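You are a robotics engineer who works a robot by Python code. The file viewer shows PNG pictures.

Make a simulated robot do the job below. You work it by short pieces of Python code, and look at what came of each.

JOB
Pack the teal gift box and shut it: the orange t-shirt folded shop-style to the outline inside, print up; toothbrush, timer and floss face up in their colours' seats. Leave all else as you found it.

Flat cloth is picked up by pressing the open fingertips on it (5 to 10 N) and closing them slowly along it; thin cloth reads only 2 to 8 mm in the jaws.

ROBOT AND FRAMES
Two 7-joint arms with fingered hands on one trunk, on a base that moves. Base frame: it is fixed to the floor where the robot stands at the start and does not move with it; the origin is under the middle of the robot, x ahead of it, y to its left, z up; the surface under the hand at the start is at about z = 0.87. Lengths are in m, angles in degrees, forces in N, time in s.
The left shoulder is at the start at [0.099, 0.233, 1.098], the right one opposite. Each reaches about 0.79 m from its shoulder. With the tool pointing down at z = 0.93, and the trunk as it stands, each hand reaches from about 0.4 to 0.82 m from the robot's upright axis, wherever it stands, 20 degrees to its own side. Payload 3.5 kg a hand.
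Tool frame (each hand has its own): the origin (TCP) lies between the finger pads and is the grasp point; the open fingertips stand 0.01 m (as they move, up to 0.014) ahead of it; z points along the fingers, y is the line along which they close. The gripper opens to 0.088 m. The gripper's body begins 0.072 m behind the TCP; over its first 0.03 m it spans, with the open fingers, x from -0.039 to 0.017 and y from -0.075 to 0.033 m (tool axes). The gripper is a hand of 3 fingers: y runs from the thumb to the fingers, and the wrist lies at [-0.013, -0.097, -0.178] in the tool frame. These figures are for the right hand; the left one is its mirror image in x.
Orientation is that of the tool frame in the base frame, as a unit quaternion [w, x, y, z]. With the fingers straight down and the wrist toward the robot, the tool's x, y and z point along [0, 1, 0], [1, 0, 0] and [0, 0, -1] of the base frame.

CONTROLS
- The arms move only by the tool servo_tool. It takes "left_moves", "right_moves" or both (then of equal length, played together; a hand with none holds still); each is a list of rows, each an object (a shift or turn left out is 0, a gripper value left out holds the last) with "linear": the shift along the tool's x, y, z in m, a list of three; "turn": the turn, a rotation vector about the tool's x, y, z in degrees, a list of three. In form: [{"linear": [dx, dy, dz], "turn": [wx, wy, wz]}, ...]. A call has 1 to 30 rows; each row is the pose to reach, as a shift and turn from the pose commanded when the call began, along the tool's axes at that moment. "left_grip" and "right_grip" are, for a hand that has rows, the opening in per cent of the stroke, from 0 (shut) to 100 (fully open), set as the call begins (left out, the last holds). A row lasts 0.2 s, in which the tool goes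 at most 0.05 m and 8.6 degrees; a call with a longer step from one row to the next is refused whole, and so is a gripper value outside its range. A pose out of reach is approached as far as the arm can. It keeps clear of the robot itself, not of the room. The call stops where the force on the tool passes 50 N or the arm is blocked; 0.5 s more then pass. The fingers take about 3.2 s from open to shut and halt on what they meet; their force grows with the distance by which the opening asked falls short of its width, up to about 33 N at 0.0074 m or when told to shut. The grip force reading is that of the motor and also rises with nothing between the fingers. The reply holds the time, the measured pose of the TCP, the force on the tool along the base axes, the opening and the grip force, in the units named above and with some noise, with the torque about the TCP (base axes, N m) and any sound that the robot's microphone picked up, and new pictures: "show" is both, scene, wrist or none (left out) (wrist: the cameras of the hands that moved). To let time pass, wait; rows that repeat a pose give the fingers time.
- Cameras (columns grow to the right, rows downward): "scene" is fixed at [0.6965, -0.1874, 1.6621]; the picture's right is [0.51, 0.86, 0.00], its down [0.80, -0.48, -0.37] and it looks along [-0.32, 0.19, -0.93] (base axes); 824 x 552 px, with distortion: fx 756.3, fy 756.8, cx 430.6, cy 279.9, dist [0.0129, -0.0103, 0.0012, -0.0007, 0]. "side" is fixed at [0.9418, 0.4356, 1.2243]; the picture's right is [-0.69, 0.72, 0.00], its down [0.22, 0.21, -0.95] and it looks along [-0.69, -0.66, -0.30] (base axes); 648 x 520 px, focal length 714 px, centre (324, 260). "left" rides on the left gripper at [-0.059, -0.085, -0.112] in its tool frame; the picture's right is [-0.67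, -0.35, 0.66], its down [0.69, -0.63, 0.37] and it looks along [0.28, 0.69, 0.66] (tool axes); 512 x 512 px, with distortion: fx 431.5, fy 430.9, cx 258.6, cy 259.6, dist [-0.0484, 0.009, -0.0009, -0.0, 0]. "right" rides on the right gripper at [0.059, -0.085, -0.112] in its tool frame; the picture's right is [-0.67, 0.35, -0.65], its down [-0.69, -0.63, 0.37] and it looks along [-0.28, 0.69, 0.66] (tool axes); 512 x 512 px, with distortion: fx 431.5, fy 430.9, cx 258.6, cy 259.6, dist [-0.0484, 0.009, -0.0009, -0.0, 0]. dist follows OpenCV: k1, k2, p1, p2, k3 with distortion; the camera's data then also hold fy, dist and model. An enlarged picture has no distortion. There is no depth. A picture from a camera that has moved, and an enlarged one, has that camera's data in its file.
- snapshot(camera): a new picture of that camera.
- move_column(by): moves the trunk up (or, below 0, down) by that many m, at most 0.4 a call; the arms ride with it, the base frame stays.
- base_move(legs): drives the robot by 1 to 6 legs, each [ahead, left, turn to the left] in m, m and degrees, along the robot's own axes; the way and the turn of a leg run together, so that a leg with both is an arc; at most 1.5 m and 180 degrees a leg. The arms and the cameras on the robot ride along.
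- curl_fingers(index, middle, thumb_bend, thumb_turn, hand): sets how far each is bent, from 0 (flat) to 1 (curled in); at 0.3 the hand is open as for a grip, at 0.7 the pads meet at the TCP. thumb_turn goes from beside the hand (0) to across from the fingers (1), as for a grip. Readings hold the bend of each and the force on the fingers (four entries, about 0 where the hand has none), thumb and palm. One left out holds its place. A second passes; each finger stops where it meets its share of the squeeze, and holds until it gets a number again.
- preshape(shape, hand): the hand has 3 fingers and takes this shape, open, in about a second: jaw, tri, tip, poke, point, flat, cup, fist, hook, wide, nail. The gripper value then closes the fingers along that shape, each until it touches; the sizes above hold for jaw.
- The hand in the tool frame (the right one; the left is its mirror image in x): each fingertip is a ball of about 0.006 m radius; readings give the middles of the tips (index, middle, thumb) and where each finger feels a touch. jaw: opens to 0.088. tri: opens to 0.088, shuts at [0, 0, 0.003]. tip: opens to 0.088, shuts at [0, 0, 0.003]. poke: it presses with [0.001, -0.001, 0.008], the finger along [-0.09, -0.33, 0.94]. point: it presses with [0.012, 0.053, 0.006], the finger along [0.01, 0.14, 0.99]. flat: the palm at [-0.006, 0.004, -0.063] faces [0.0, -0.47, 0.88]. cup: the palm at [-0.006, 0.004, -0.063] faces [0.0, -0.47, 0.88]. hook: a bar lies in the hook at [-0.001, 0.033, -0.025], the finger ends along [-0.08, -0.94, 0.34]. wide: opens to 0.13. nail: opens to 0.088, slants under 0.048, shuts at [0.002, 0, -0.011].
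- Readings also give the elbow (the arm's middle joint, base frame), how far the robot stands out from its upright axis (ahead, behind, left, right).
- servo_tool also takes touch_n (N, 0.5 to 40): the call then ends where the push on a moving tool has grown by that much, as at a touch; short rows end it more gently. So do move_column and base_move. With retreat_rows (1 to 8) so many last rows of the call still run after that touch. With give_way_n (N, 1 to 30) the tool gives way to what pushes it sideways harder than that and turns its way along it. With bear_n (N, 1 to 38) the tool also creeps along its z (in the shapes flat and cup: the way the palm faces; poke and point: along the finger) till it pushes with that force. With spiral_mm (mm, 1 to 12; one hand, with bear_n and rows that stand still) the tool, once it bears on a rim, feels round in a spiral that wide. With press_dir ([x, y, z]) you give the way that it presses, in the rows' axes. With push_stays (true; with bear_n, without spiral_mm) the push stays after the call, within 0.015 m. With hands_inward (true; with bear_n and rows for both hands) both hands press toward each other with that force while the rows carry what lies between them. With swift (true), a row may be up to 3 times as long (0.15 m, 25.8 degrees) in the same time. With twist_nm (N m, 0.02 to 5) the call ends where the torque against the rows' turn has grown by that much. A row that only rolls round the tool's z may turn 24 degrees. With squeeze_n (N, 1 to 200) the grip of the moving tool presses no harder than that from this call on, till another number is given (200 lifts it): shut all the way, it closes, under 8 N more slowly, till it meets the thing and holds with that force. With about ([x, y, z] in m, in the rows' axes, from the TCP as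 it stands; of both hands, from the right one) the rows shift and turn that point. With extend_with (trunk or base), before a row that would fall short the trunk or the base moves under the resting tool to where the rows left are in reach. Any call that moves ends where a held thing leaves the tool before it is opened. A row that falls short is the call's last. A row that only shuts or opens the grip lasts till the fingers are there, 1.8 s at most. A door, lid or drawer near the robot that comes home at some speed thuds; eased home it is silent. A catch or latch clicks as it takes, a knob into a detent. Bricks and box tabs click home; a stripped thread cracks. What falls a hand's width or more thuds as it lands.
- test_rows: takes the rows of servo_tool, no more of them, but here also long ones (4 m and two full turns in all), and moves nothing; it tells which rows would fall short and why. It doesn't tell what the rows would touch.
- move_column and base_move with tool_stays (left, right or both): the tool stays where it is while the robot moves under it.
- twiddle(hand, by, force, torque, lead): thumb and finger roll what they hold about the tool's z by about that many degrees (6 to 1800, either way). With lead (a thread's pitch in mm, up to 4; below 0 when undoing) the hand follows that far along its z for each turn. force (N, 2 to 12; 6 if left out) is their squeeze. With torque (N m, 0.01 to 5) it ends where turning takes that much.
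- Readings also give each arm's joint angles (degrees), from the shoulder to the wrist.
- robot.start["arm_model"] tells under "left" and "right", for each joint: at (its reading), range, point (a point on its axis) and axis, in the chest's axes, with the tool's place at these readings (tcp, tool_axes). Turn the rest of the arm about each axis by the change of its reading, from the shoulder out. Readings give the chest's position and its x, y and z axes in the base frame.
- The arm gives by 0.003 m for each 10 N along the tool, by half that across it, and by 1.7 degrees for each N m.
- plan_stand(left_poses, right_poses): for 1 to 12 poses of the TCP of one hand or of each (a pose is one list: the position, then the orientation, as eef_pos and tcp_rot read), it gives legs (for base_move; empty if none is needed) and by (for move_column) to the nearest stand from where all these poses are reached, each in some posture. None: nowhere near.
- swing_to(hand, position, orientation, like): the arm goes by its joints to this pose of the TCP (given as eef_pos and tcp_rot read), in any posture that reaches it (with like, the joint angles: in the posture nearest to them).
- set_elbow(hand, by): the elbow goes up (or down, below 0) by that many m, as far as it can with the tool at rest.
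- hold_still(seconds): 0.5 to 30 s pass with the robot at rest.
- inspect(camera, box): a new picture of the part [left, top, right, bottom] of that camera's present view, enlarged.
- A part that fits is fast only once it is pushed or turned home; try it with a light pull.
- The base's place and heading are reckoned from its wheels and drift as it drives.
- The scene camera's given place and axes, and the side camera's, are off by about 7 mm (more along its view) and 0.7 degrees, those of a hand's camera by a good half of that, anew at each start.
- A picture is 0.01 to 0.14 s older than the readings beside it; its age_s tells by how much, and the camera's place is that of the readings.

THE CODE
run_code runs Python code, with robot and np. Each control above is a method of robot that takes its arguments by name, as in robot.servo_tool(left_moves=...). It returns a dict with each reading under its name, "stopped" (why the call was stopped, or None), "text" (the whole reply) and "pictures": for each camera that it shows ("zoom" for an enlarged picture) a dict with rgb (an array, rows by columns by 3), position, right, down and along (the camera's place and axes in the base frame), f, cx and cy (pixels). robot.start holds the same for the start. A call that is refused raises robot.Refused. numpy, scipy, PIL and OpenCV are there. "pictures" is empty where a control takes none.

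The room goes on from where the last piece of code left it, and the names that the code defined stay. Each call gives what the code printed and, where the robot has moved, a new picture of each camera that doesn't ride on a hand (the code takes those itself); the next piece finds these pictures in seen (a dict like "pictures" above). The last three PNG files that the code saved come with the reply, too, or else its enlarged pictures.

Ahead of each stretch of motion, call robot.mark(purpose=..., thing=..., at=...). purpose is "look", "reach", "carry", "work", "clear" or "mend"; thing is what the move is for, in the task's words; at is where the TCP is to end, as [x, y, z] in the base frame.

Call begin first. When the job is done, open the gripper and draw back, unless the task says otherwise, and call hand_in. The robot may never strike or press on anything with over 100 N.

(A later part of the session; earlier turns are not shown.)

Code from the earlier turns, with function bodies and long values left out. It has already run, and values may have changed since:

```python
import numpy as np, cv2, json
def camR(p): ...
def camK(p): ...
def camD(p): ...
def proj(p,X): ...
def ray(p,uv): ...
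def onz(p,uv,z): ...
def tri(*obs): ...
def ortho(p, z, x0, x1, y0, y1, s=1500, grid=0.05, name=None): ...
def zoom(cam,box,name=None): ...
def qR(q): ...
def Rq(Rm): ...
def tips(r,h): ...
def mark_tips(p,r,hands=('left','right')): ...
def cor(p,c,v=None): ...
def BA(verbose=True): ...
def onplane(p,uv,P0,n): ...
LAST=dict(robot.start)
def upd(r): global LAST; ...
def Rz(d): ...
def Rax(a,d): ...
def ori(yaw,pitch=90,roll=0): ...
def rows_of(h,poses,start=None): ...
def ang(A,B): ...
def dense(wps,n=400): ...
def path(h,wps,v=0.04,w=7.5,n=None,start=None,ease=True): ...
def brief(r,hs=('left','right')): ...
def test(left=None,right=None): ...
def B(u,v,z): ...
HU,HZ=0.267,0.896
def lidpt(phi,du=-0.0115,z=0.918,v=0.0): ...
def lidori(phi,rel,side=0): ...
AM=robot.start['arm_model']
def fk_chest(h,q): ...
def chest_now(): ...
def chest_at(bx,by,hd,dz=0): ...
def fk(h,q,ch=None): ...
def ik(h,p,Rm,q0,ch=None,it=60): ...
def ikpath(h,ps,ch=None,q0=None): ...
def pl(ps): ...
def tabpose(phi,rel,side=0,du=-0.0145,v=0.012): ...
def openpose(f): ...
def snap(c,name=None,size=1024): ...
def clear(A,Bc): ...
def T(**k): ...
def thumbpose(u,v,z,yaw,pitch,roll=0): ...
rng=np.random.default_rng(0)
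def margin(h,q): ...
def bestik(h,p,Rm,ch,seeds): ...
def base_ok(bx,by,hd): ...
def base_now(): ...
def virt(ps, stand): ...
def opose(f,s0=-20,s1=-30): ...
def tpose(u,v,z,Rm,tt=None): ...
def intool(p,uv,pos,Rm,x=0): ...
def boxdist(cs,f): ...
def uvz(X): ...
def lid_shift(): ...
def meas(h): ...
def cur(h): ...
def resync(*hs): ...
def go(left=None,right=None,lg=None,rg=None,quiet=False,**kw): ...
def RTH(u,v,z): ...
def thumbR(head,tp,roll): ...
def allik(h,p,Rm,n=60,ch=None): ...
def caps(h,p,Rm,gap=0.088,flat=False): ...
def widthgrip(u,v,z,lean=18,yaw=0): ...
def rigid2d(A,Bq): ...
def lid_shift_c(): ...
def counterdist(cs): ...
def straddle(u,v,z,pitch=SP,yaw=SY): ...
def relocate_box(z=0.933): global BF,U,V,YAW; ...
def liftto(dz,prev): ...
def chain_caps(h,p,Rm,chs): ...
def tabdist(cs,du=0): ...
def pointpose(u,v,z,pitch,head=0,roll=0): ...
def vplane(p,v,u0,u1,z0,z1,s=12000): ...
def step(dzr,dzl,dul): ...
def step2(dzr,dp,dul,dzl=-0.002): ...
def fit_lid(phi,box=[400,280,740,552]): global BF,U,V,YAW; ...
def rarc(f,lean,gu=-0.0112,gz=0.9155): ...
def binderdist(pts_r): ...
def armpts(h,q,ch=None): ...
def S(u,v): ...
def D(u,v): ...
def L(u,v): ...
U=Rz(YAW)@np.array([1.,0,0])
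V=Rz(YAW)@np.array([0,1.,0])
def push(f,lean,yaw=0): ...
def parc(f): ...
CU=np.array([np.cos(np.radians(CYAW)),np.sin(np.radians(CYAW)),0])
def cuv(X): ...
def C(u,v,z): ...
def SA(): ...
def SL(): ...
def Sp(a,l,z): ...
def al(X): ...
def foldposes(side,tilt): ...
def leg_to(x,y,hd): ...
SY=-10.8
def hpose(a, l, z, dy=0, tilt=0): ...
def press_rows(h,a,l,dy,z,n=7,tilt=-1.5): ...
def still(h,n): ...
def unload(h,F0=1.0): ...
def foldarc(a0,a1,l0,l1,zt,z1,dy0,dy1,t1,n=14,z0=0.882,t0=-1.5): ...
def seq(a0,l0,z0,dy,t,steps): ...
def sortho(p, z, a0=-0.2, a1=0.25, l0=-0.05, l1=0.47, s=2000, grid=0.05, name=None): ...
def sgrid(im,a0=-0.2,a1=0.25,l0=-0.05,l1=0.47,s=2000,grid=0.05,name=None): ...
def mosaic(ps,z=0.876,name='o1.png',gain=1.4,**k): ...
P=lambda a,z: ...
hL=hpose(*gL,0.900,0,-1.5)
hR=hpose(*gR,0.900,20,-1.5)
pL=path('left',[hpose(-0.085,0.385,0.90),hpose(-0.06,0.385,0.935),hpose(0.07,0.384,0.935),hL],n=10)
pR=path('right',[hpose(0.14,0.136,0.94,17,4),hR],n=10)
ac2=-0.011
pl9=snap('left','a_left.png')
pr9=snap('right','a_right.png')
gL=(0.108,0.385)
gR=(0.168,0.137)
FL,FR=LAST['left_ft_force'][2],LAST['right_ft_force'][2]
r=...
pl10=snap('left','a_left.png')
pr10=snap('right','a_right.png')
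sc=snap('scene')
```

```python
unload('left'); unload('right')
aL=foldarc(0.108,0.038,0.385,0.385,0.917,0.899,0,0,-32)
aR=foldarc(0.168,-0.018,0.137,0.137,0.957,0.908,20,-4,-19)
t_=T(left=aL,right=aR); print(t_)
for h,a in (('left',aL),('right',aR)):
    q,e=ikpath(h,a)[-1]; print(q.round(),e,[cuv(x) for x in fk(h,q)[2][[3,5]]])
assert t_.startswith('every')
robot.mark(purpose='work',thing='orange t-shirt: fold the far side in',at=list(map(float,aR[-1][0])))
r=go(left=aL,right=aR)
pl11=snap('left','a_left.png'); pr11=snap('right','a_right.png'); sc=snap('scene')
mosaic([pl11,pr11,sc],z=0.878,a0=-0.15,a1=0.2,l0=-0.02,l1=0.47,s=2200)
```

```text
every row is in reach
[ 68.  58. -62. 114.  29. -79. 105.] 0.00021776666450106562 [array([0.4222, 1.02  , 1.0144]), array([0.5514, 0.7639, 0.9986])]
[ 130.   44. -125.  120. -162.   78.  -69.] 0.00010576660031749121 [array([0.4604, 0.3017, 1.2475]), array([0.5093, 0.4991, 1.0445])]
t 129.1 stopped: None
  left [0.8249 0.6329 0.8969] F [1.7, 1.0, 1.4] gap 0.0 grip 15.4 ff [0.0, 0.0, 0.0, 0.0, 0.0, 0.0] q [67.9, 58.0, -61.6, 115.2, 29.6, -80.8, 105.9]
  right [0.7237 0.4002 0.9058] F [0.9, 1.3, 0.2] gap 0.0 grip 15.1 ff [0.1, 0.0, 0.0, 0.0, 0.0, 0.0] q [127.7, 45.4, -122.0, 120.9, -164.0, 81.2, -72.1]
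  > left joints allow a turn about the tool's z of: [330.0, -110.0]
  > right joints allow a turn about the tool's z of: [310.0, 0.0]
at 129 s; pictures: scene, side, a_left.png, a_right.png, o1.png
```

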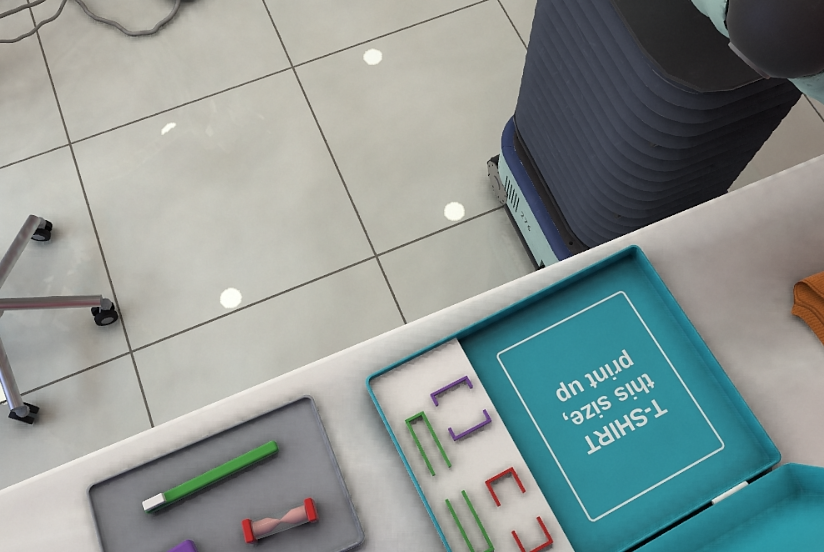

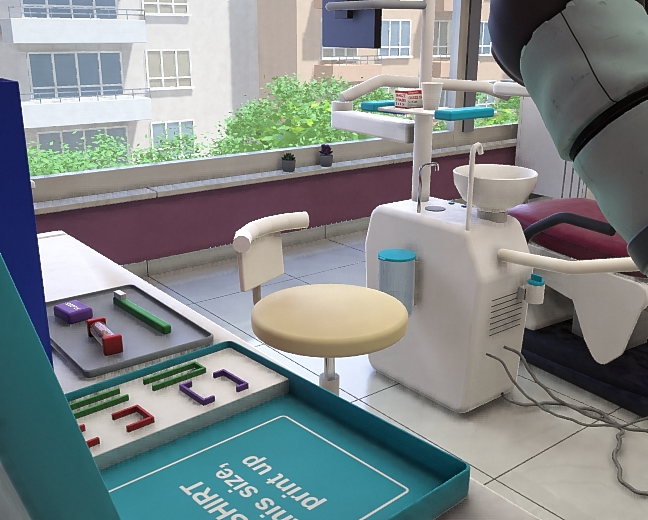

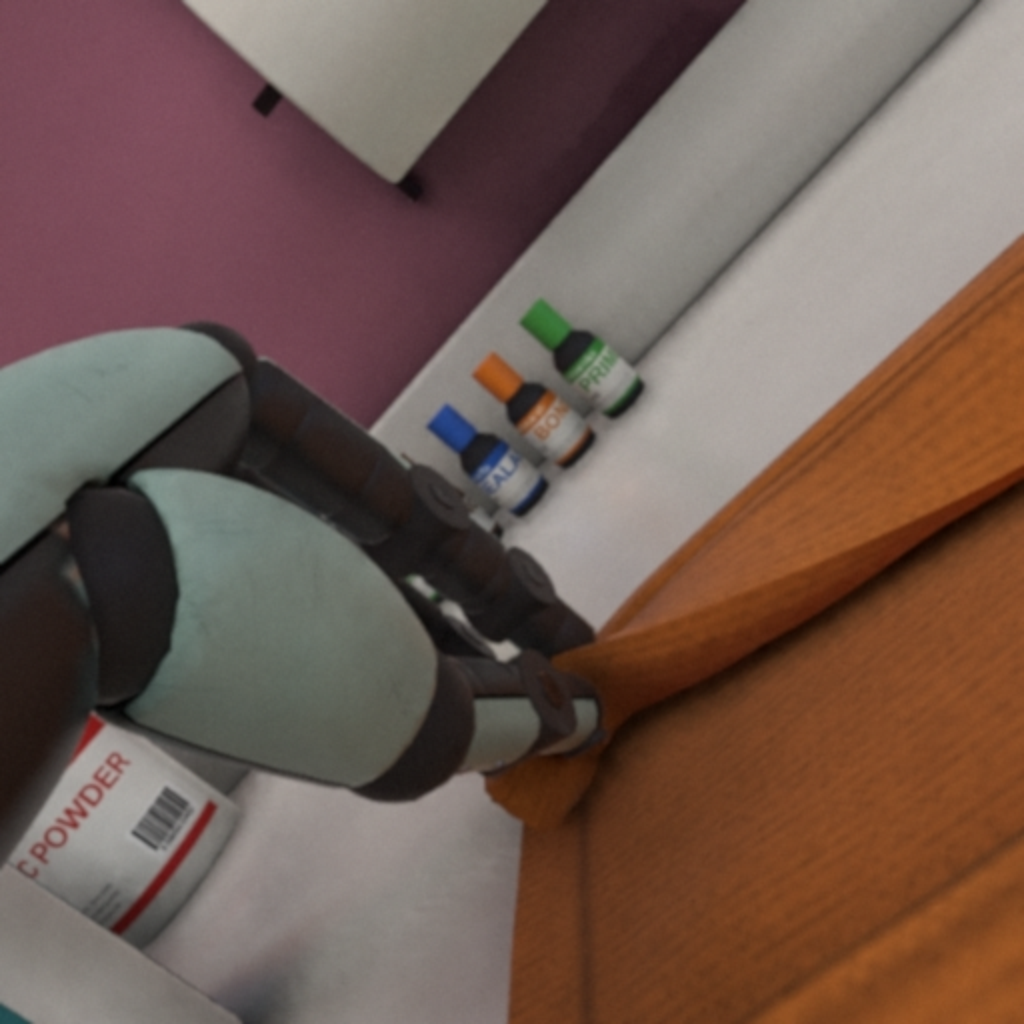

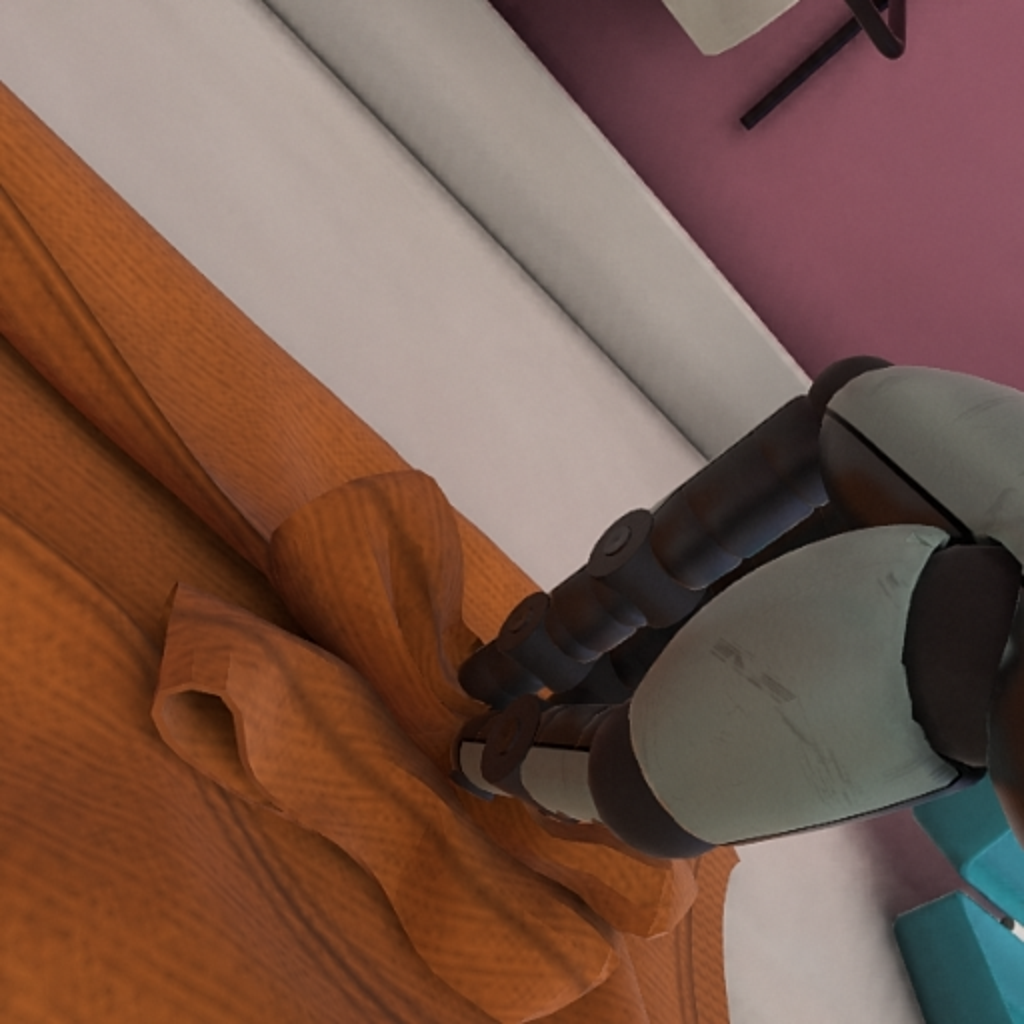

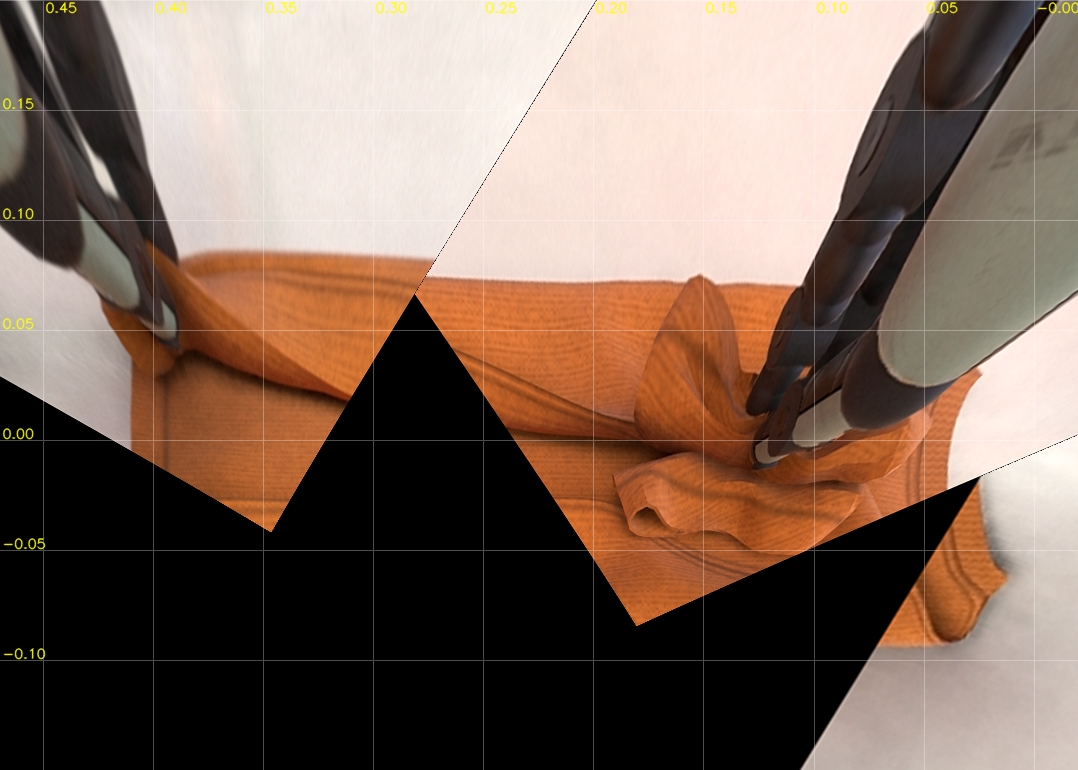

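```python
def hp(a,l,z,dy=0,lean=0):
    # lean>0: the hand leans toward the hem (+l), fingers point to the collar side
    return (Sp(a,l,z),Rax(SA(),-lean)@ori(SY+dy))
print(hp(0,0,0,0,30)[1][:,2]@SL())
stL=[(0,0,0),(0,0.0005,0),(-0.001,0.002,0),(-0.004,0.004,0),(-0.011,0.008,0),(-0.020,0.014,0),(-0.030,0.028,3),(-0.038,0.05,8)]
stR=[(0,0,0),(0,0.0005,0),(0,0.002,0),(-0.001,0.005,0),(-0.002,0.011,1),(-0.003,0.02,3),(-0.002,0.034,6),(0.0,0.052,10)]
sL=seq(0.038,0.385,0.899,0,-32,stL); sR=seq(-0.018,0.137,0.908,-4,-19,stR)
mL=hp(-0.05,0.29,1.01,-40); mR=hp(0.03,0.06,1.01,40)
for dyR in (60,50,70):
    cR=hp(0.04,0.036,0.90,dyR); cL=hp(-0.068,0.036,0.90,-60)
    eR=[hp(0.04,0.22,1.04,dyR,10),hp(0.04,0.39,0.91,dyR,25)]; eL=[hp(-0.068,0.22,1.04,-60,10),hp(-0.068,0.39,0.91,-60,25)]
    print(dyR,T(right=sR+[mR,cR]+eR)[:250]); print(T(left=sL+[mL,cL]+eL,right=sR+[mR,cR]+eR)[:250])
    qs=ikpath('right',path('right',[sR[-1],mR,cR]+eR)); print([ (q.round(),round(e,3)) for q,e in qs[::6]])
```

```text
-0.5
60 right hand would fall short: row 9, 10, 11, 12 (row 9: joint 7 at its end (1 is at the shoulder); short by 0.011 m and 5.0 degrees; no clear posture reaches the last pose from here; it does with the base 0.071 m ahead and 0.071 to the left; it does w
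right hand would fall short: row 9, 10, 11, 12 (row 9: joint 7 at its end (1 is at the shoulder); short by 0.011 m and 5.0 degrees; no clear posture reaches the last pose from here; it does with the base 0.071 m ahead and 0.071 to the left; it does w
[(array([ 130.,   48., -120.,  119., -155.,   76.,  -78.]), np.float64(0.0)), (array([ 130.,   69., -114.,  100.,  -90.,   44., -165.]), np.float64(0.0)), (array([ 137.,   59., -137.,  101.,  -85.,   16., -170.]), np.float64(0.064)), (array([ 139.,   33., -118.,   80.,  -81.,   42., -170.]), np.float64(0.062))]
50 right hand would fall short: row 9, 10, 11, 12 (row 9: joint 7 at its end (1 is at the shoulder); short by 0.011 m and 5.0 degrees; no clear posture reaches the last pose from here; it does with the base 0.071 m ahead and 0.071 to the left; with exte
right hand would fall short: row 9, 10, 11, 12 (row 9: joint 7 at its end (1 is at the shoulder); short by 0.011 m and 5.0 degrees; no clear posture reaches the last pose from here; it does with the base 0.071 m ahead and 0.071 to the left; with exte
[(array([ 130.,   48., -120.,  119., -155.,   76.,  -78.]), np.float64(0.0)), (array([ 130.,   68., -114.,  101.,  -92.,   44., -163.]), np.float64(0.0)), (array([ 133.,   59., -129.,   98.,  -83.,   25., -170.]), np.float64(0.036)), (array([ 137.,   30., -116.,   74.,  -82.,   51., -170.]), np.float64(0.038))]
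70 right hand would fall short: row 9, 10, 11, 12 (row 9: joint 7 at its end (1 is at the shoulder); short by 0.011 m and 5.0 degrees; no clear posture reaches the last pose from here; it does with the base 0.071 m ahead and 0.071 to the left; it does w
right hand would fall short: row 9, 10, 11, 12 (row 9: joint 7 at its end (1 is at the shoulder); short by 0.011 m and 5.0 degrees; no clear posture reaches the last pose from here; it does with the base 0.071 m ahead and 0.071 to the left; it does w
[(array([ 130.,   48., -120.,  119., -155.,   76.,  -78.]), np.float64(0.0)), (array([ 130.,   69., -114.,  100.,  -91.,   44., -164.]), np.float64(0.0)), (array([ 130.,   64., -133.,  104.,  -99.,   13., -170.]), np.float64(0.08)), (array([ 136.,   45., -112.,   89.,  -93.,   41., -170.]), np.float64(0.088)), (array([ 126.,   11., -114.,   61.,  -93.,   45., -170.]), np.float64(0.087))]
at 129 s; pictures: scene, side
```

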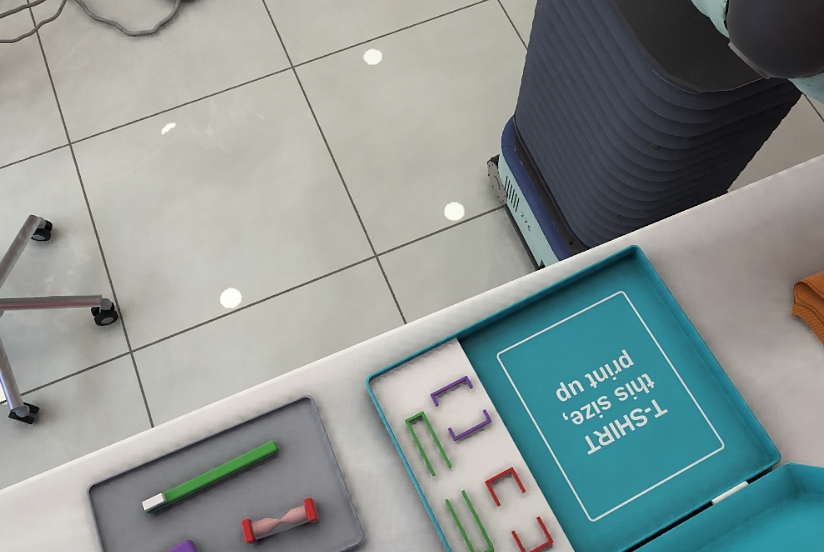

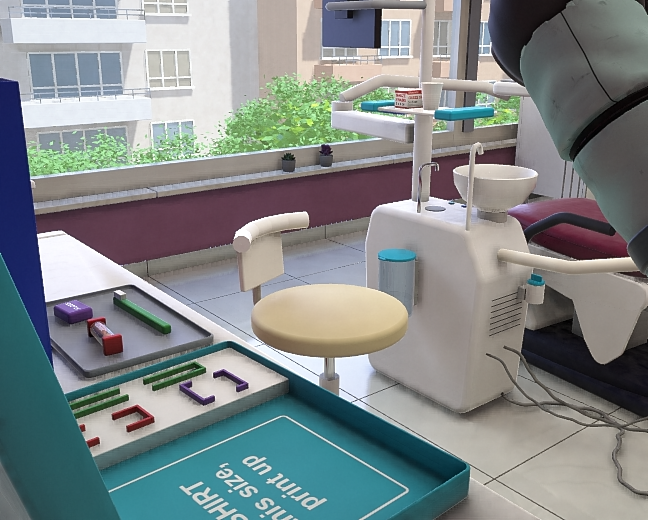

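```python
sL2=sL+path('left',[hp(-0.045,0.35,1.0,-18)],start=sL[-1],n=4,ease=False)
sR2=sR+path('right',[hp(-0.01,0.10,1.01,10)],start=sR[-1],n=4,ease=False)
t_=T(left=sL2,right=sR2); print(t_); assert t_.startswith('every')
robot.mark(purpose='clear',thing='orange t-shirt: far fold',at=list(map(float,sR2[-1][0])))
r=go(left=sL2,right=sR2,lg=28,rg=30)
pl12=snap('left','a_left.png'); pr12=snap('right','a_right.png'); sc=snap('scene')
mosaic([pr12,pl12,sc],z=0.88,a0=-0.15,a1=0.2,l0=-0.02,l1=0.47,s=2200)
```

```text
every row is in reach
t 132.9 stopped: None
  left [0.7365 0.6137 0.9975] F [-0.4, 1.3, -0.5] gap 0.0251 grip 0.0 ff [0.0, 0.0, 0.0, 0.0, 0.1, 0.0] q [90.3, 63.9, -55.4, 114.9, 98.0, -93.2, 80.2]
  right [0.7243 0.3625 1.0081] F [-0.4, 0.9, -0.4] gap 0.0273 grip 0.0 ff [0.1, 0.1, 0.1, 0.0, 0.0, 0.0] q [136.3, 64.0, -114.4, 110.4, -113.0, 59.4, -124.8]
  > left joints allow a turn about the tool's z of: [100.0, -110.0]
  > right joints allow a turn about the tool's z of: [320.0, -30.0]
at 133 s; pictures: scene, side, a_left.png, a_right.png, o1.png
```

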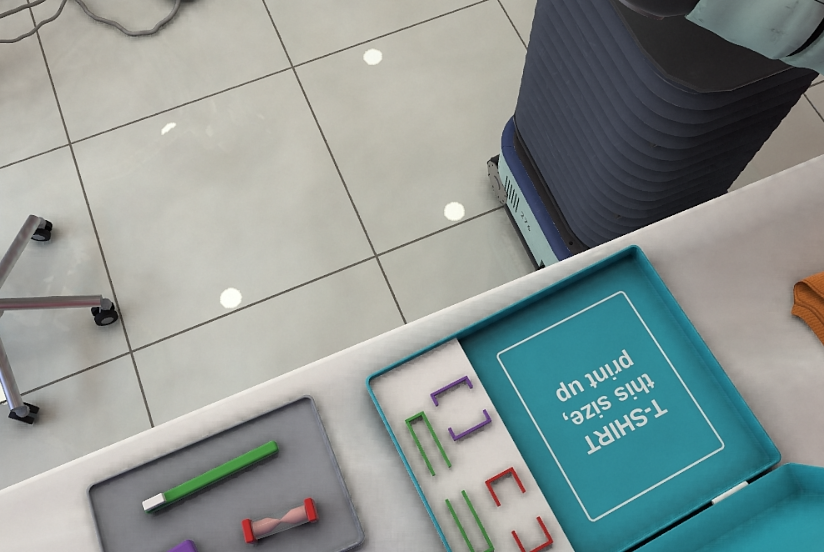

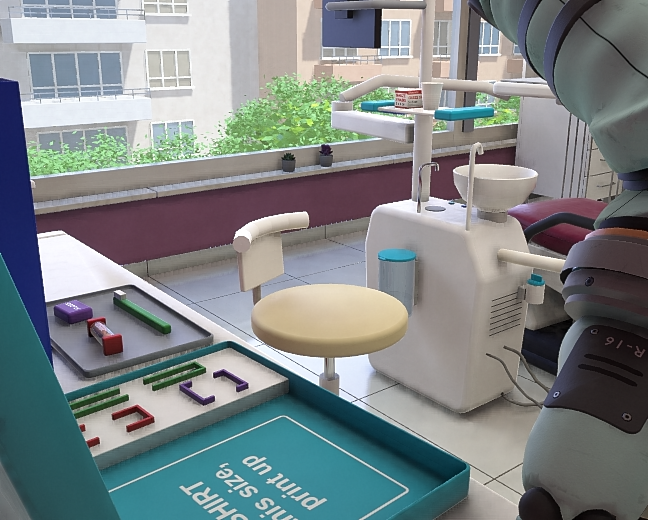

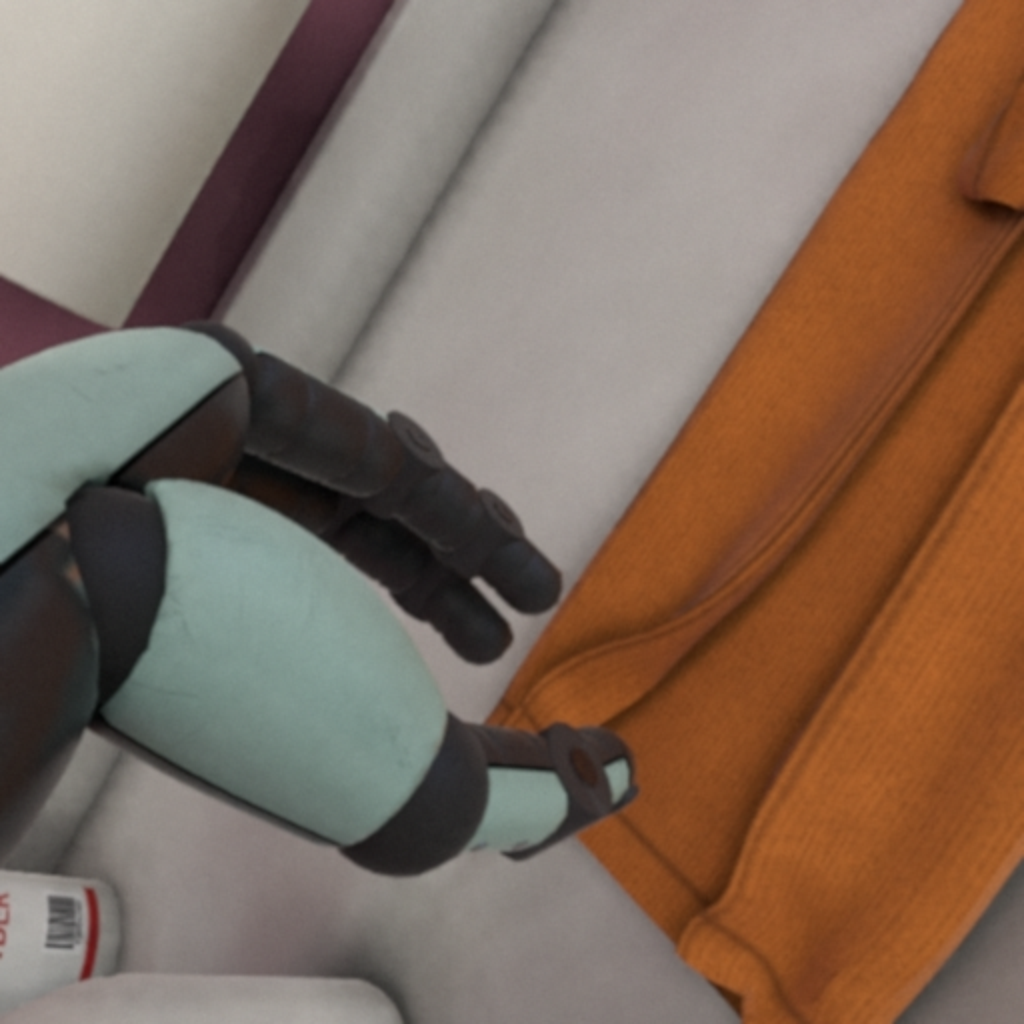

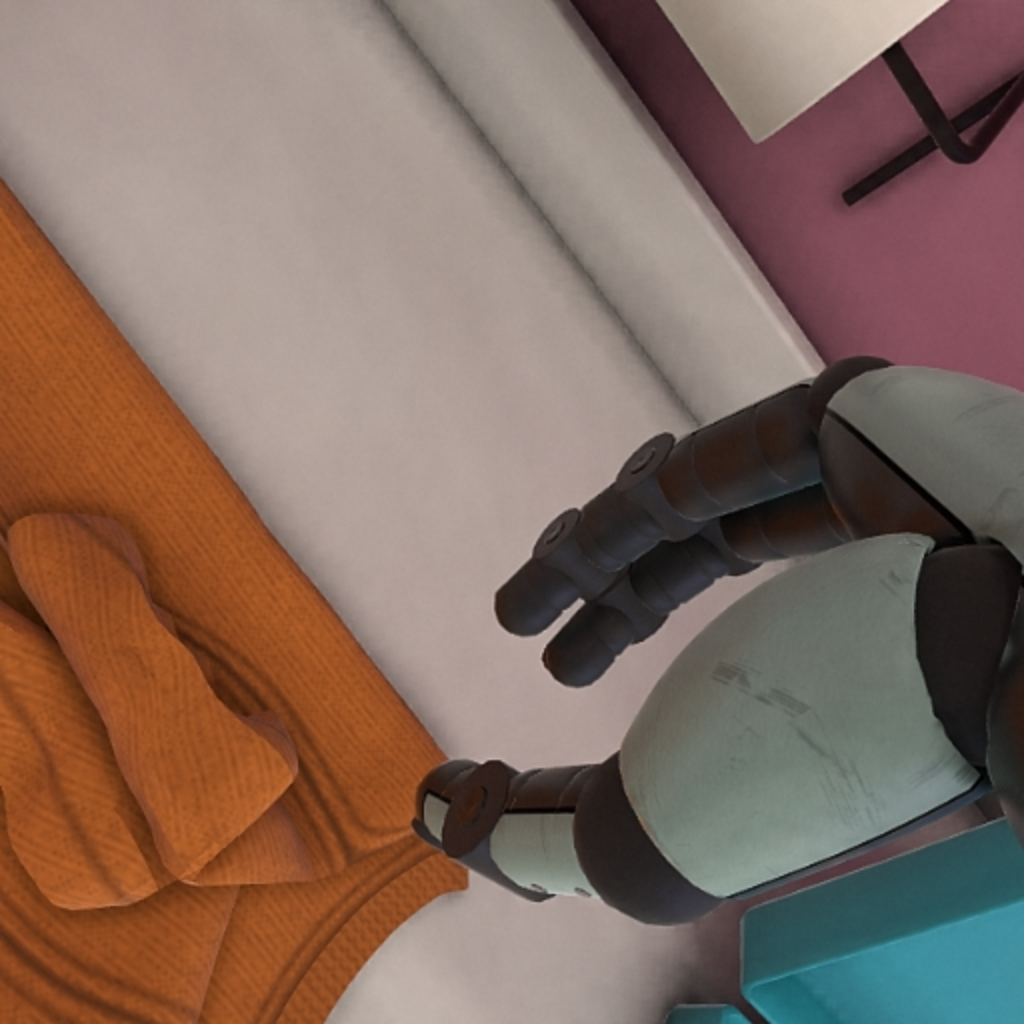

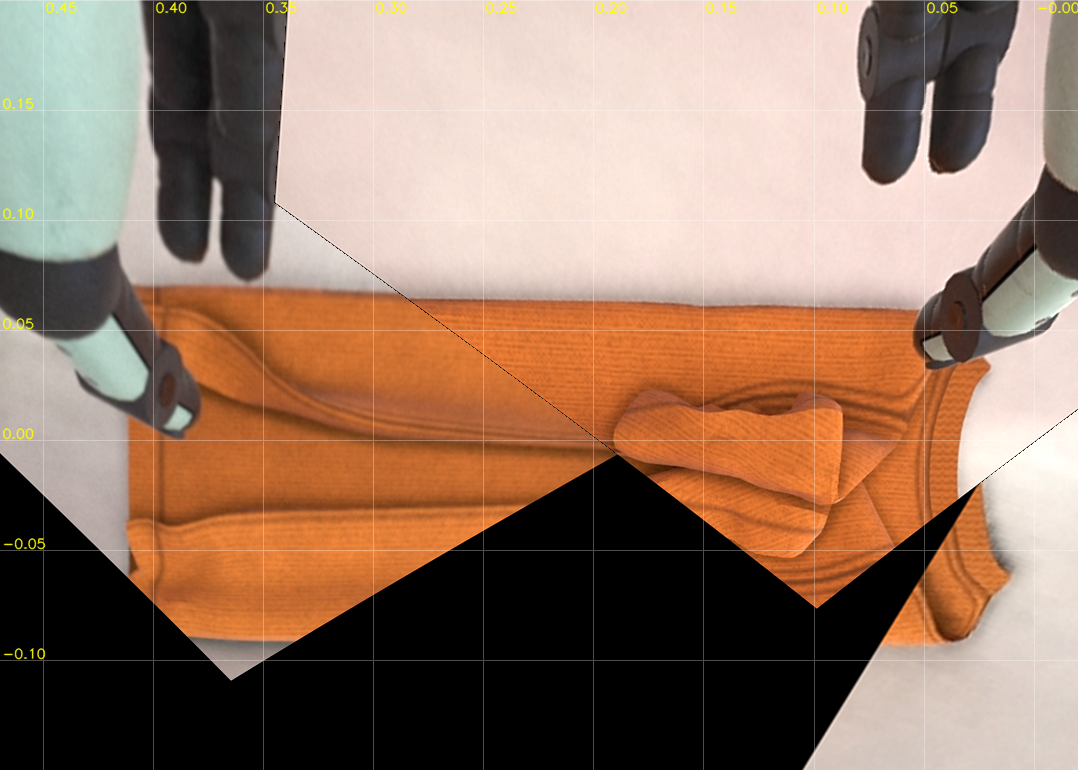

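```python
def allik2(h,p,Rm,n=50,ch=None):
    rg=np.array(AM[h]['range']); out=[]
    for i in range(n):
        q0=np.r_[np.array([rng.uniform(40,165),rng.uniform(10,90),rng.uniform(-145,0),100]),rng.uniform(rg[4:,0],rg[4:,1])]
        q,e=ik(h,p,Rm,np.clip(q0,rg[:,0]+3,rg[:,1]-3),ch)
        if e<1e-3: out.append(q)
    return out
for name,P_ in (('start60',hp(0.04,0.036,0.882,60)),('start40',hp(0.04,0.036,0.882,40)),('mid60',hp(0.04,0.22,1.03,60,0)),('end60',hp(0.04,0.39,0.91,60,0)),('end40',hp(0.04,0.39,0.91,40,0))):
    s_=allik2('right',*P_,n=70)
    same=[q for q in s_ if q[4]+q[6]<-60]; oth=[q for q in s_ if q[4]+q[6]>=-60]
    print(name,len(same),len(oth))
    for q in sorted(same,key=lambda q:-margin('right',q))[:3]: print('   same',q.round(),round(margin('right',q)))
    for q in sorted(oth,key=lambda q:-margin('right',q))[:2]: print('   other',q.round(),round(margin('right',q)))
```

```text
start60 7 46
   same [ 127.   53. -145.   84. -162.  -32.  -71.] 2
   same [ 128.   53. -145.   84. -162.  -32.  -71.] 2
   same [ 127.   53. -145.   84. -162.  -32.  -71.] 2
   other [ 60.  47. -24.  84. 104. -93.   2.] 60
   other [ 66.  55. -38.  84. 109. -81.  -1.] 55
start40 0 48
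   other [  53.   29.   -3.   92.   82. -112.   25.] 52
   other [ 65.  58. -41.  93.  93. -76.  27.] 51
mid60 11 39
   same [ 145.   32. -143.   73. -161.  -42.  -38.] 3
   same [ 145.   32. -143.   73. -161.  -42.  -38.] 3
   same [ 145.   32. -143.   73. -162.  -42.  -37.] 2
   other [ 92.  33. -39.  73. 107. -97.  25.] 56
   other [  91.   31.  -36.   73.  105. -101.   26.] 54
end60 5 51
   same [ 128.    1. -145.   41. -158.  -40.  -26.] 2
   same [ 128.    1. -145.   41. -157.  -40.  -27.] 2
   same [ 128.    1. -142.   41. -162.  -40.  -25.] 2
   other [110.  10. -87.  41. 122. -54.   8.] 33
   other [109.  10. -85.  42. 120. -55.   8.] 33
end40 17 24
   same [ 123.    8. -116.   49.  -71.   40. -165.] 7
   same [ 124.    8. -117.   49.  -69.   40. -165.] 7
   same [ 109.   11.  -85.   50. -112.   58. -166.] 6
   other [111.  11. -89.  50. 103. -56.  45.] 34
   other [112.  11. -91.  50. 104. -55.  45.] 34
at 133 s; pictures: none, as the robot has not moved
```

```python
def obst(h,q,ch=None):
    # least distances of the arm to lid, lower roll, spray bottle, counter
    A=armpts(h,q,ch); out={}
    def seg(p,a,b):
        t=np.clip((p-a)@(b-a)/((b-a)@(b-a)),0,1); return np.linalg.norm(p-a-t*(b-a))
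    out['roll']=min(min(seg(p,C(0.955,0.50,z),C(0.955,0.73,z))-0.06-r_ for z in (1.06,1.31)) for p,r_ in A)
    out['spray']=min(min(seg(p,C(0.785,0.88,1.11),C(0.71,0.95,1.11))-0.018-r_,seg(p,C(0.735,0.925,0.9),C(0.735,0.925,1.0))-0.055-r_) for p,r_ in A)
    def ld(p):
        x=Rax(V,-LID)@(p-B(HU,0,HZ)); x=np.array([x@U,x@V,x[2]])
        d=np.maximum(np.maximum(np.array([-0.288,-0.167,0])-x,x-np.array([0,0.167,0.036])),0); return np.linalg.norm(d)
    out['lid']=min(ld(p)-r_ for p,r_ in A)
    out['low']=min(p[2]-r_-0.87 for p,r_ in A if p@CU+r_>0.45) if any(p@CU+r_>0.45 for p,r_ in A) else 9
    out['binder']=binderdist(A)
    return {k:round(float(v),3) for k,v in out.items()}
LID=105
q0=np.array(LAST['right_joint angles']); Al=armpts('left',np.array(LAST['left_joint angles']))
def armarm(A,B_): return round(min(np.linalg.norm(a-b)-ra-rb for a,ra in A for b,rb in B_),3)
for W,seed in ((hp(0.02,0.05,1.0,60),[85,55,-45,90,105,-90,10]),(hp(0.02,0.05,1.0,60),[120,65,-95,95,125,-50,-10]),(hp(0.0,0.05,1.0,75),[110,65,-80,95,115,-60,-20])):
    qt,e=ik('right',*W,seed); print(qt.round(),e)
    for t in np.linspace(0,1,9):
        q=q0*(1-t)+qt*t; p,Rm,pts=fk('right',q); print('  ',cuv(p).round(3),Rm[:,2].round(2),obst('right',q),armarm(armpts('right',q),Al))
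```

```text
[ 80.  61. -41.  89. 121. -89.  12.] 4.784127310252469e-06
   [0.662 0.461 1.011] [ 0. -0. -1.] {'roll': 0.184, 'spray': 0.391, 'lid': 0.181, 'low': 0.131, 'binder': 0.376} 0.143
   [0.632 0.564 1.036] [-0.14  0.63 -0.76] {'roll': 0.209, 'spray': 0.297, 'lid': 0.235, 'low': 0.138, 'binder': 0.36} 0.105
   [0.636 0.627 1.116] [-0.07  0.98 -0.16] {'roll': 0.211, 'spray': 0.243, 'lid': 0.229, 'low': 0.202, 'binder': 0.347} 0.05
   [0.686 0.623 1.2  ] [0.26 0.86 0.44] {'roll': 0.193, 'spray': 0.229, 'lid': 0.218, 'low': 0.26, 'binder': 0.336} 0.092
   [0.757 0.563 1.234] [0.68 0.36 0.64] {'roll': 0.143, 'spray': 0.27, 'lid': 0.161, 'low': 0.239, 'binder': 0.327} 0.161
   [0.812 0.484 1.197] [ 0.93 -0.17  0.32] {'roll': 0.105, 'spray': 0.33, 'lid': 0.131, 'low': 0.216, 'binder': 0.32} 0.209
   [0.817 0.426 1.114] [ 0.86 -0.43 -0.29] {'roll': 0.066, 'spray': 0.377, 'lid': 0.094, 'low': 0.194, 'binder': 0.315} 0.234
   [0.77  0.406 1.035] [ 0.49 -0.31 -0.82] {'roll': 0.098, 'spray': 0.407, 'lid': 0.084, 'low': 0.154, 'binder': 0.311} 0.241
   [0.693 0.409 1.   ] [-0. -0. -1.] {'roll': 0.167, 'spray': 0.41, 'lid': 0.105, 'low': 0.121, 'binder': 0.309} 0.225
[114.  72. -96.  90. 140. -57. -10.] 1.5696905926388597e-05
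   [0.662 0.461 1.011] [ 0. -0. -1.] {'roll': 0.184, 'spray': 0.391, 'lid': 0.181, 'low': 0.131, 'binder': 0.376} 0.143
   [0.632 0.529 1.022] [-0.16  0.58 -0.8 ] {'roll': 0.211, 'spray': 0.336, 'lid': 0.219, 'low': 0.122, 'binder': 0.367} 0.145
   [0.641 0.577 1.077] [-0.04  0.95 -0.31] {'roll': 0.208, 'spray': 0.293, 'lid': 0.208, 'low': 0.16, 'binder': 0.36} 0.101
   [0.69  0.579 1.139] [0.33 0.93 0.19] {'roll': 0.175, 'spray': 0.278, 'lid': 0.192, 'low': 0.21, 'binder': 0.352} 0.102
   [0.756 0.533 1.168] [0.75 0.53 0.4 ] {'roll': 0.131, 'spray': 0.295, 'lid': 0.13, 'low': 0.239, 'binder': 0.346} 0.158
   [0.802 0.464 1.146] [0.98 0.   0.19] {'roll': 0.089, 'spray': 0.349, 'lid': 0.104, 'low': 0.232, 'binder': 0.34} 0.212
   [0.805 0.407 1.085] [ 0.89 -0.34 -0.31] {'roll': 0.08, 'spray': 0.395, 'lid': 0.076, 'low': 0.187, 'binder': 0.335} 0.247
   [0.762 0.389 1.024] [ 0.5  -0.32 -0.8 ] {'roll': 0.118, 'spray': 0.423, 'lid': 0.066, 'low': 0.138, 'binder': 0.331} 0.252
   [0.693 0.409 1.   ] [ 0. -0. -1.] {'roll': 0.167, 'spray': 0.41, 'lid': 0.105, 'low': 0.121, 'binder': 0.325} 0.225
[103.  71. -80.  88. 146. -71. -20.] 1.733213898410303e-05
   [0.662 0.461 1.011] [ 0. -0. -1.] {'roll': 0.184, 'spray': 0.391, 'lid': 0.181, 'low': 0.131, 'binder': 0.376} 0.143
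   [0.632 0.538 1.026] [-0.16  0.59 -0.79] {'roll': 0.21, 'spray': 0.324, 'lid': 0.222, 'low': 0.128, 'binder': 0.364} 0.133
   [0.643 0.589 1.092] [-0.05  0.96 -0.26] {'roll': 0.203, 'spray': 0.28, 'lid': 0.209, 'low': 0.177, 'binder': 0.354} 0.088
   [0.698 0.585 1.161] [0.31 0.91 0.27] {'roll': 0.168, 'spray': 0.266, 'lid': 0.193, 'low': 0.231, 'binder': 0.345} 0.107
   [0.768 0.528 1.188] [0.73 0.48 0.48] {'roll': 0.123, 'spray': 0.3, 'lid': 0.13, 'low': 0.254, 'binder': 0.337} 0.174
   [0.813 0.452 1.153] [ 0.97 -0.05  0.23] {'roll': 0.078, 'spray': 0.361, 'lid': 0.101, 'low': 0.236, 'binder': 0.33} 0.227
   [0.808 0.398 1.08 ] [ 0.88 -0.37 -0.3 ] {'roll': 0.08, 'spray': 0.404, 'lid': 0.068, 'low': 0.178, 'binder': 0.325} 0.253
   [0.753 0.387 1.015] [ 0.5  -0.32 -0.81] {'roll': 0.134, 'spray': 0.424, 'lid': 0.064, 'low': 0.126, 'binder': 0.321} 0.25
   [0.673 0.41  1.   ] [ 0.  0. -1.] {'roll': 0.193, 'spray': 0.407, 'lid': 0.106, 'low': 0.121, 'binder': 0.316} 0.218
at 133 s; pictures: none, as the robot has not moved
```

```python
p0=meas('right')[0]; best=[]
for a_,l_,z_,dy in ((0.0,0.05,0.99,60),(-0.02,0.06,1.0,60),(0.0,0.07,1.0,50),(0.02,0.05,0.98,65),(-0.02,0.05,1.0,70)):
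  for seed in ([120,65,-95,95,125,-50,-10],[135,68,-115,100,135,-40,-15],[105,65,-80,95,120,-65,0]):
    W=hp(a_,l_,z_,dy); qt,e=ik('right',*W,seed); dev=0; ob=[]; aa=9
    for t in np.linspace(0,1,13):
        q=q0*(1-t)+qt*t; p=fk('right',q)[0]; s=np.clip((p-p0)@(W[0]-p0)/np.sum((W[0]-p0)**2),0,1); dev=max(dev,np.linalg.norm(p-p0-s*(W[0]-p0))); o=obst('right',q); ob.append([o['roll'],o['lid']]); aa=min(aa,armarm(armpts('right',q),Al))
    qs=ikpath('right',path('right',[hp(0.04,0.036,0.882,70),hp(0.04,0.22,1.04,70,10),hp(0.04,0.39,0.91,70,25)],start=W),q0=qt)
    print((a_,l_,z_,dy),qt.round(),round(e,4),'dev',round(dev,3),np.min(ob,0),aa,'| fold',round(max(e for q,e in qs),4),round(min(margin('right',q) for q,e in qs)))
```

```text
(0.0, 0.05, 0.99, 60) [114.  75. -97.  96. 137. -54.  -8.] 0.0003 dev 0.182 [0.097 0.072] 0.093 | fold 0.0316 9
(0.0, 0.05, 0.99, 60) [ 127.   72. -115.   96.  147.  -46.  -18.] 0.0002 dev 0.166 [0.105 0.07 ] 0.102 | fold 0.0312 2
(0.0, 0.05, 0.99, 60) [101.  74. -78.  96. 130. -63.   0.] 0.0001 dev 0.2 [0.09  0.075] 0.081 | fold 0.0312 9
(-0.02, 0.06, 1.0, 60) [117.  76. -98. 101. 135. -53.  -3.] 0.0002 dev 0.181 [0.115 0.092] 0.09 | fold 0.0316 9
(-0.02, 0.06, 1.0, 60) [ 131.   74. -117.  101.  144.  -45.  -13.] 0.0001 dev 0.165 [0.122 0.09 ] 0.1 | fold 0.0312 2
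(-0.02, 0.06, 1.0, 60) [103.  76. -78. 101. 128. -63.   5.] 0.0001 dev 0.199 [0.108 0.094] 0.077 | fold 0.0311 9
(0.0, 0.07, 1.0, 50) [ 121.   73. -103.  100.  127.  -49.   11.] 0.0 dev 0.178 [0.11  0.104] 0.09 | fold 0.0316 9
(0.0, 0.07, 1.0, 50) [ 135.   69. -122.  100.  138.  -39.   -1.] 0.0002 dev 0.159 [0.119 0.104] 0.095 | fold 0.0312 4
(0.0, 0.07, 1.0, 50) [106.  73. -82. 100. 120. -60.  18.] 0.0 dev 0.2 [0.103 0.105] 0.075 | fold 0.0313 9
(0.02, 0.05, 0.98, 65) [110.  71. -94.  88. 143. -58. -17.] 0.0 dev 0.192 [0.074 0.058] 0.094 | fold 0.0316 9
(0.02, 0.05, 0.98, 65) [ 121.   69. -110.   88.  152.  -51.  -26.] 0.0 dev 0.179 [0.079 0.054] 0.101 | fold 0.0312 2
(0.02, 0.05, 0.98, 65) [ 99.  70. -76.  88. 135. -66.  -9.] 0.0 dev 0.21 [0.069 0.063] 0.084 | fold 0.0311 9
(-0.02, 0.05, 1.0, 70) [113.  76. -93.  97. 145. -60. -17.] 0.0 dev 0.191 [0.099 0.069] 0.092 | fold 0.0316 9
(-0.02, 0.05, 1.0, 70) [ 125.   74. -110.   96.  153.  -54.  -26.] 0.0 dev 0.177 [0.104 0.067] 0.1 | fold 0.0312 2
(-0.02, 0.05, 1.0, 70) [100.  75. -75.  97. 138. -68. -10.] 0.0 dev 0.207 [0.095 0.073] 0.081 | fold 0.0312 9
at 133 s; pictures: none, as the robot has not moved
```

```python
def handpts(h,P_,gap=0.02): return [(c[1],c[2]) for c in caps(h,P_[0],P_[1],gap)]
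for dR,dL in ((60,-60),(70,-60),(80,-60),(70,-70),(80,-75),(90,-70)):
    print(dR,dL,[armarm(handpts('right',hp(0.038,0.04,0.882,dR,ln)),handpts('left',hp(-0.064,0.032,0.882,dL,ln))) for ln in (0,20)],end=' ')
    qR,e=ik('right',*hp(0.038,0.04,0.882,dR),[90,60,-70,90,130,-65,-10]); print('R start',obst('right',qR),end=' ')
    o=[]
    for ln in (0,10,20):
        q,e=ik('right',*hp(0.044,0.36,0.905,dR,ln),[110,10,-87,41,122,-54,8]); o.append((round(e,3),round(q[3])))
    print(o)
for dL in (-50,-60,-70):
    for ln in (0,20,30):
        q,e=ik('left',*hp(-0.058,0.367,0.905,dL,ln),LAST['left_joint angles']); print(dL,ln,q.round(),round(e,3),obst('left',q))
    q,e=ik('left',*hp(-0.064,0.032,0.882,dL),LAST['left_joint angles']); print(' start',q.round(),round(e,3))
```

```text
60 -60 [np.float64(0.012), np.float64(0.014)] R start {'roll': 0.192, 'spray': 0.421, 'lid': 0.06, 'low': 0.003, 'binder': 0.308} [(np.float64(0.0), 50), (np.float64(0.0), 38), (np.float64(0.003), 11)]
70 -60 [np.float64(0.024), np.float64(0.026)] R start {'roll': 0.193, 'spray': 0.418, 'lid': 0.049, 'low': 0.003, 'binder': 0.307} [(np.float64(0.0), 43), (np.float64(0.0), 27), (np.float64(0.012), 18)]
80 -60 [np.float64(0.038), np.float64(0.04)] R start {'roll': 0.195, 'spray': 0.416, 'lid': 0.033, 'low': 0.003, 'binder': 0.308} [(np.float64(0.0), 31), (np.float64(0.006), 11), (np.float64(0.021), 19)]
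70 -70 [np.float64(0.024), np.float64(0.026)] R start {'roll': 0.193, 'spray': 0.418, 'lid': 0.049, 'low': 0.003, 'binder': 0.307} [(np.float64(0.0), 43), (np.float64(0.0), 27), (np.float64(0.012), 18)]
80 -75 [np.float64(0.038), np.float64(0.04)] R start {'roll': 0.195, 'spray': 0.416, 'lid': 0.033, 'low': 0.003, 'binder': 0.308} [(np.float64(0.0), 31), (np.float64(0.006), 11), (np.float64(0.021), 19)]
90 -70 [np.float64(0.052), np.float64(0.054)] R start {'roll': 0.186, 'spray': 0.416, 'lid': 0.018, 'low': 0.003, 'binder': 0.312} [(np.float64(0.005), 11), (np.float64(0.018), 4), (np.float64(0.031), 20)]
-50 0 [ 70.  64. -48. 111. 100. -72.  27.] 0.0 {'roll': 0.243, 'spray': 0.095, 'lid': 0.416, 'low': 0.026, 'binder': 0.787}
-50 20 [ 56.  67. -39. 109. 109. -53.   9.] 0.0 {'roll': 0.241, 'spray': 0.059, 'lid': 0.418, 'low': 0.014, 'binder': 0.788}
-50 30 [ 49.  65. -34. 106. 118. -48.  -3.] 0.0 {'roll': 0.24, 'spray': 0.047, 'lid': 0.421, 'low': 0.008, 'binder': 0.791}
 start [ 92.  10. -64.  76.  78. -76.  54.] 0.0
-60 0 [ 69.  63. -47. 107. 108. -74.  13.] 0.0 {'roll': 0.244, 'spray': 0.084, 'lid': 0.414, 'low': 0.026, 'binder': 0.783}
-60 20 [ 56.  64. -37. 104. 119. -59.  -6.] 0.0 {'roll': 0.244, 'spray': 0.042, 'lid': 0.416, 'low': 0.012, 'binder': 0.785}
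-60 30 [ 49.  62. -31. 102. 127. -55. -16.] 0.0 {'roll': 0.243, 'spray': 0.031, 'lid': 0.419, 'low': 0.005, 'binder': 0.788}
 start [ 91.  10. -62.  74.  83. -73.  39.] 0.0
-70 0 [ 69.  61. -45. 103. 116. -78.   0.] 0.0 {'roll': 0.233, 'spray': 0.07, 'lid': 0.413, 'low': 0.026, 'binder': 0.781}
-70 20 [ 56.  61. -35. 100. 128. -66. -18.] 0.0 {'roll': 0.245, 'spray': 0.026, 'lid': 0.416, 'low': 0.011, 'binder': 0.783}
-70 30 [ 50.  59. -30.  97. 135. -64. -27.] 0.0 {'roll': 0.247, 'spray': 0.014, 'lid': 0.419, 'low': 0.003, 'binder': 0.786}
 start [ 90.   9. -60.  70.  90. -73.  23.] 0.0
at 133 s; pictures: none, as the robot has not moved
```

```python
W=hp(0.0,0.055,0.995,60); qt,e=ik('right',*W,[128,68,-108,98,132,-45,-12]); print(qt.round(),e)
robot.mark(purpose='reach',thing='orange t-shirt (collar corners)',at=list(map(float,Sp(0.038,0.04,0.882))))
r=upd(robot.swing_to(hand='right',position=list(map(float,W[0])),orientation=Rq(W[1]),like=list(map(float,qt)))); brief(r); resync('right')
pr13=snap('right','a_right.png'); sc=snap('scene')
mosaic([pr13,sc],z=0.875,a0=-0.15,a1=0.15,l0=-0.03,l1=0.45,s=2200)
```

```text
[ 123.   73. -108.   96.  143.  -49.  -13.] 8.764887635875364e-05
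t 137.8 stopped: None
  left [0.7367 0.6132 0.9972] F [-1.2, 0.2, -0.9] gap 0.0251 grip 0.1 ff [0.0, 0.0, 0.0, 0.0, 0.0, 0.1] q [90.2, 63.9, -55.4, 114.9, 97.9, -93.1, 80.2]
  right [0.7254 0.3161 0.9949] F [0.6, 1.5, -1.1] gap 0.0273 grip 0.0 ff [0.0, 0.1, 0.1, 0.0, 0.0, 0.1] q [120.9, 73.9, -104.6, 97.0, 140.1, -50.7, -9.9]
Traceback (most recent call last):
  File "code108", line 3, in <module>
    r=upd(robot.swing_to(hand='right',position=list(map(float,W[0])),orientation=Rq(W[1]),like=list(map(float,qt)))); brief(r); resync('right')
                                                                                                                                ~~~~~~^^^^^^^^^
  File "code30", line 6, in resync
    for h in hs or ('left','right'): CMD[h]=meas(h)
                                            ~~~~^^^
  File "code30", line 3, in meas
    def meas(h): return np.array(LAST[h+'_eef_pos'],float),qR(LAST[h+'_tcp_rot'])
                                                           ~~^^^^^^^^^^^^^^^^^^^^
TypeError: 'numpy.ndarray' object is not callable
at 138 s; pictures: scene, side
```

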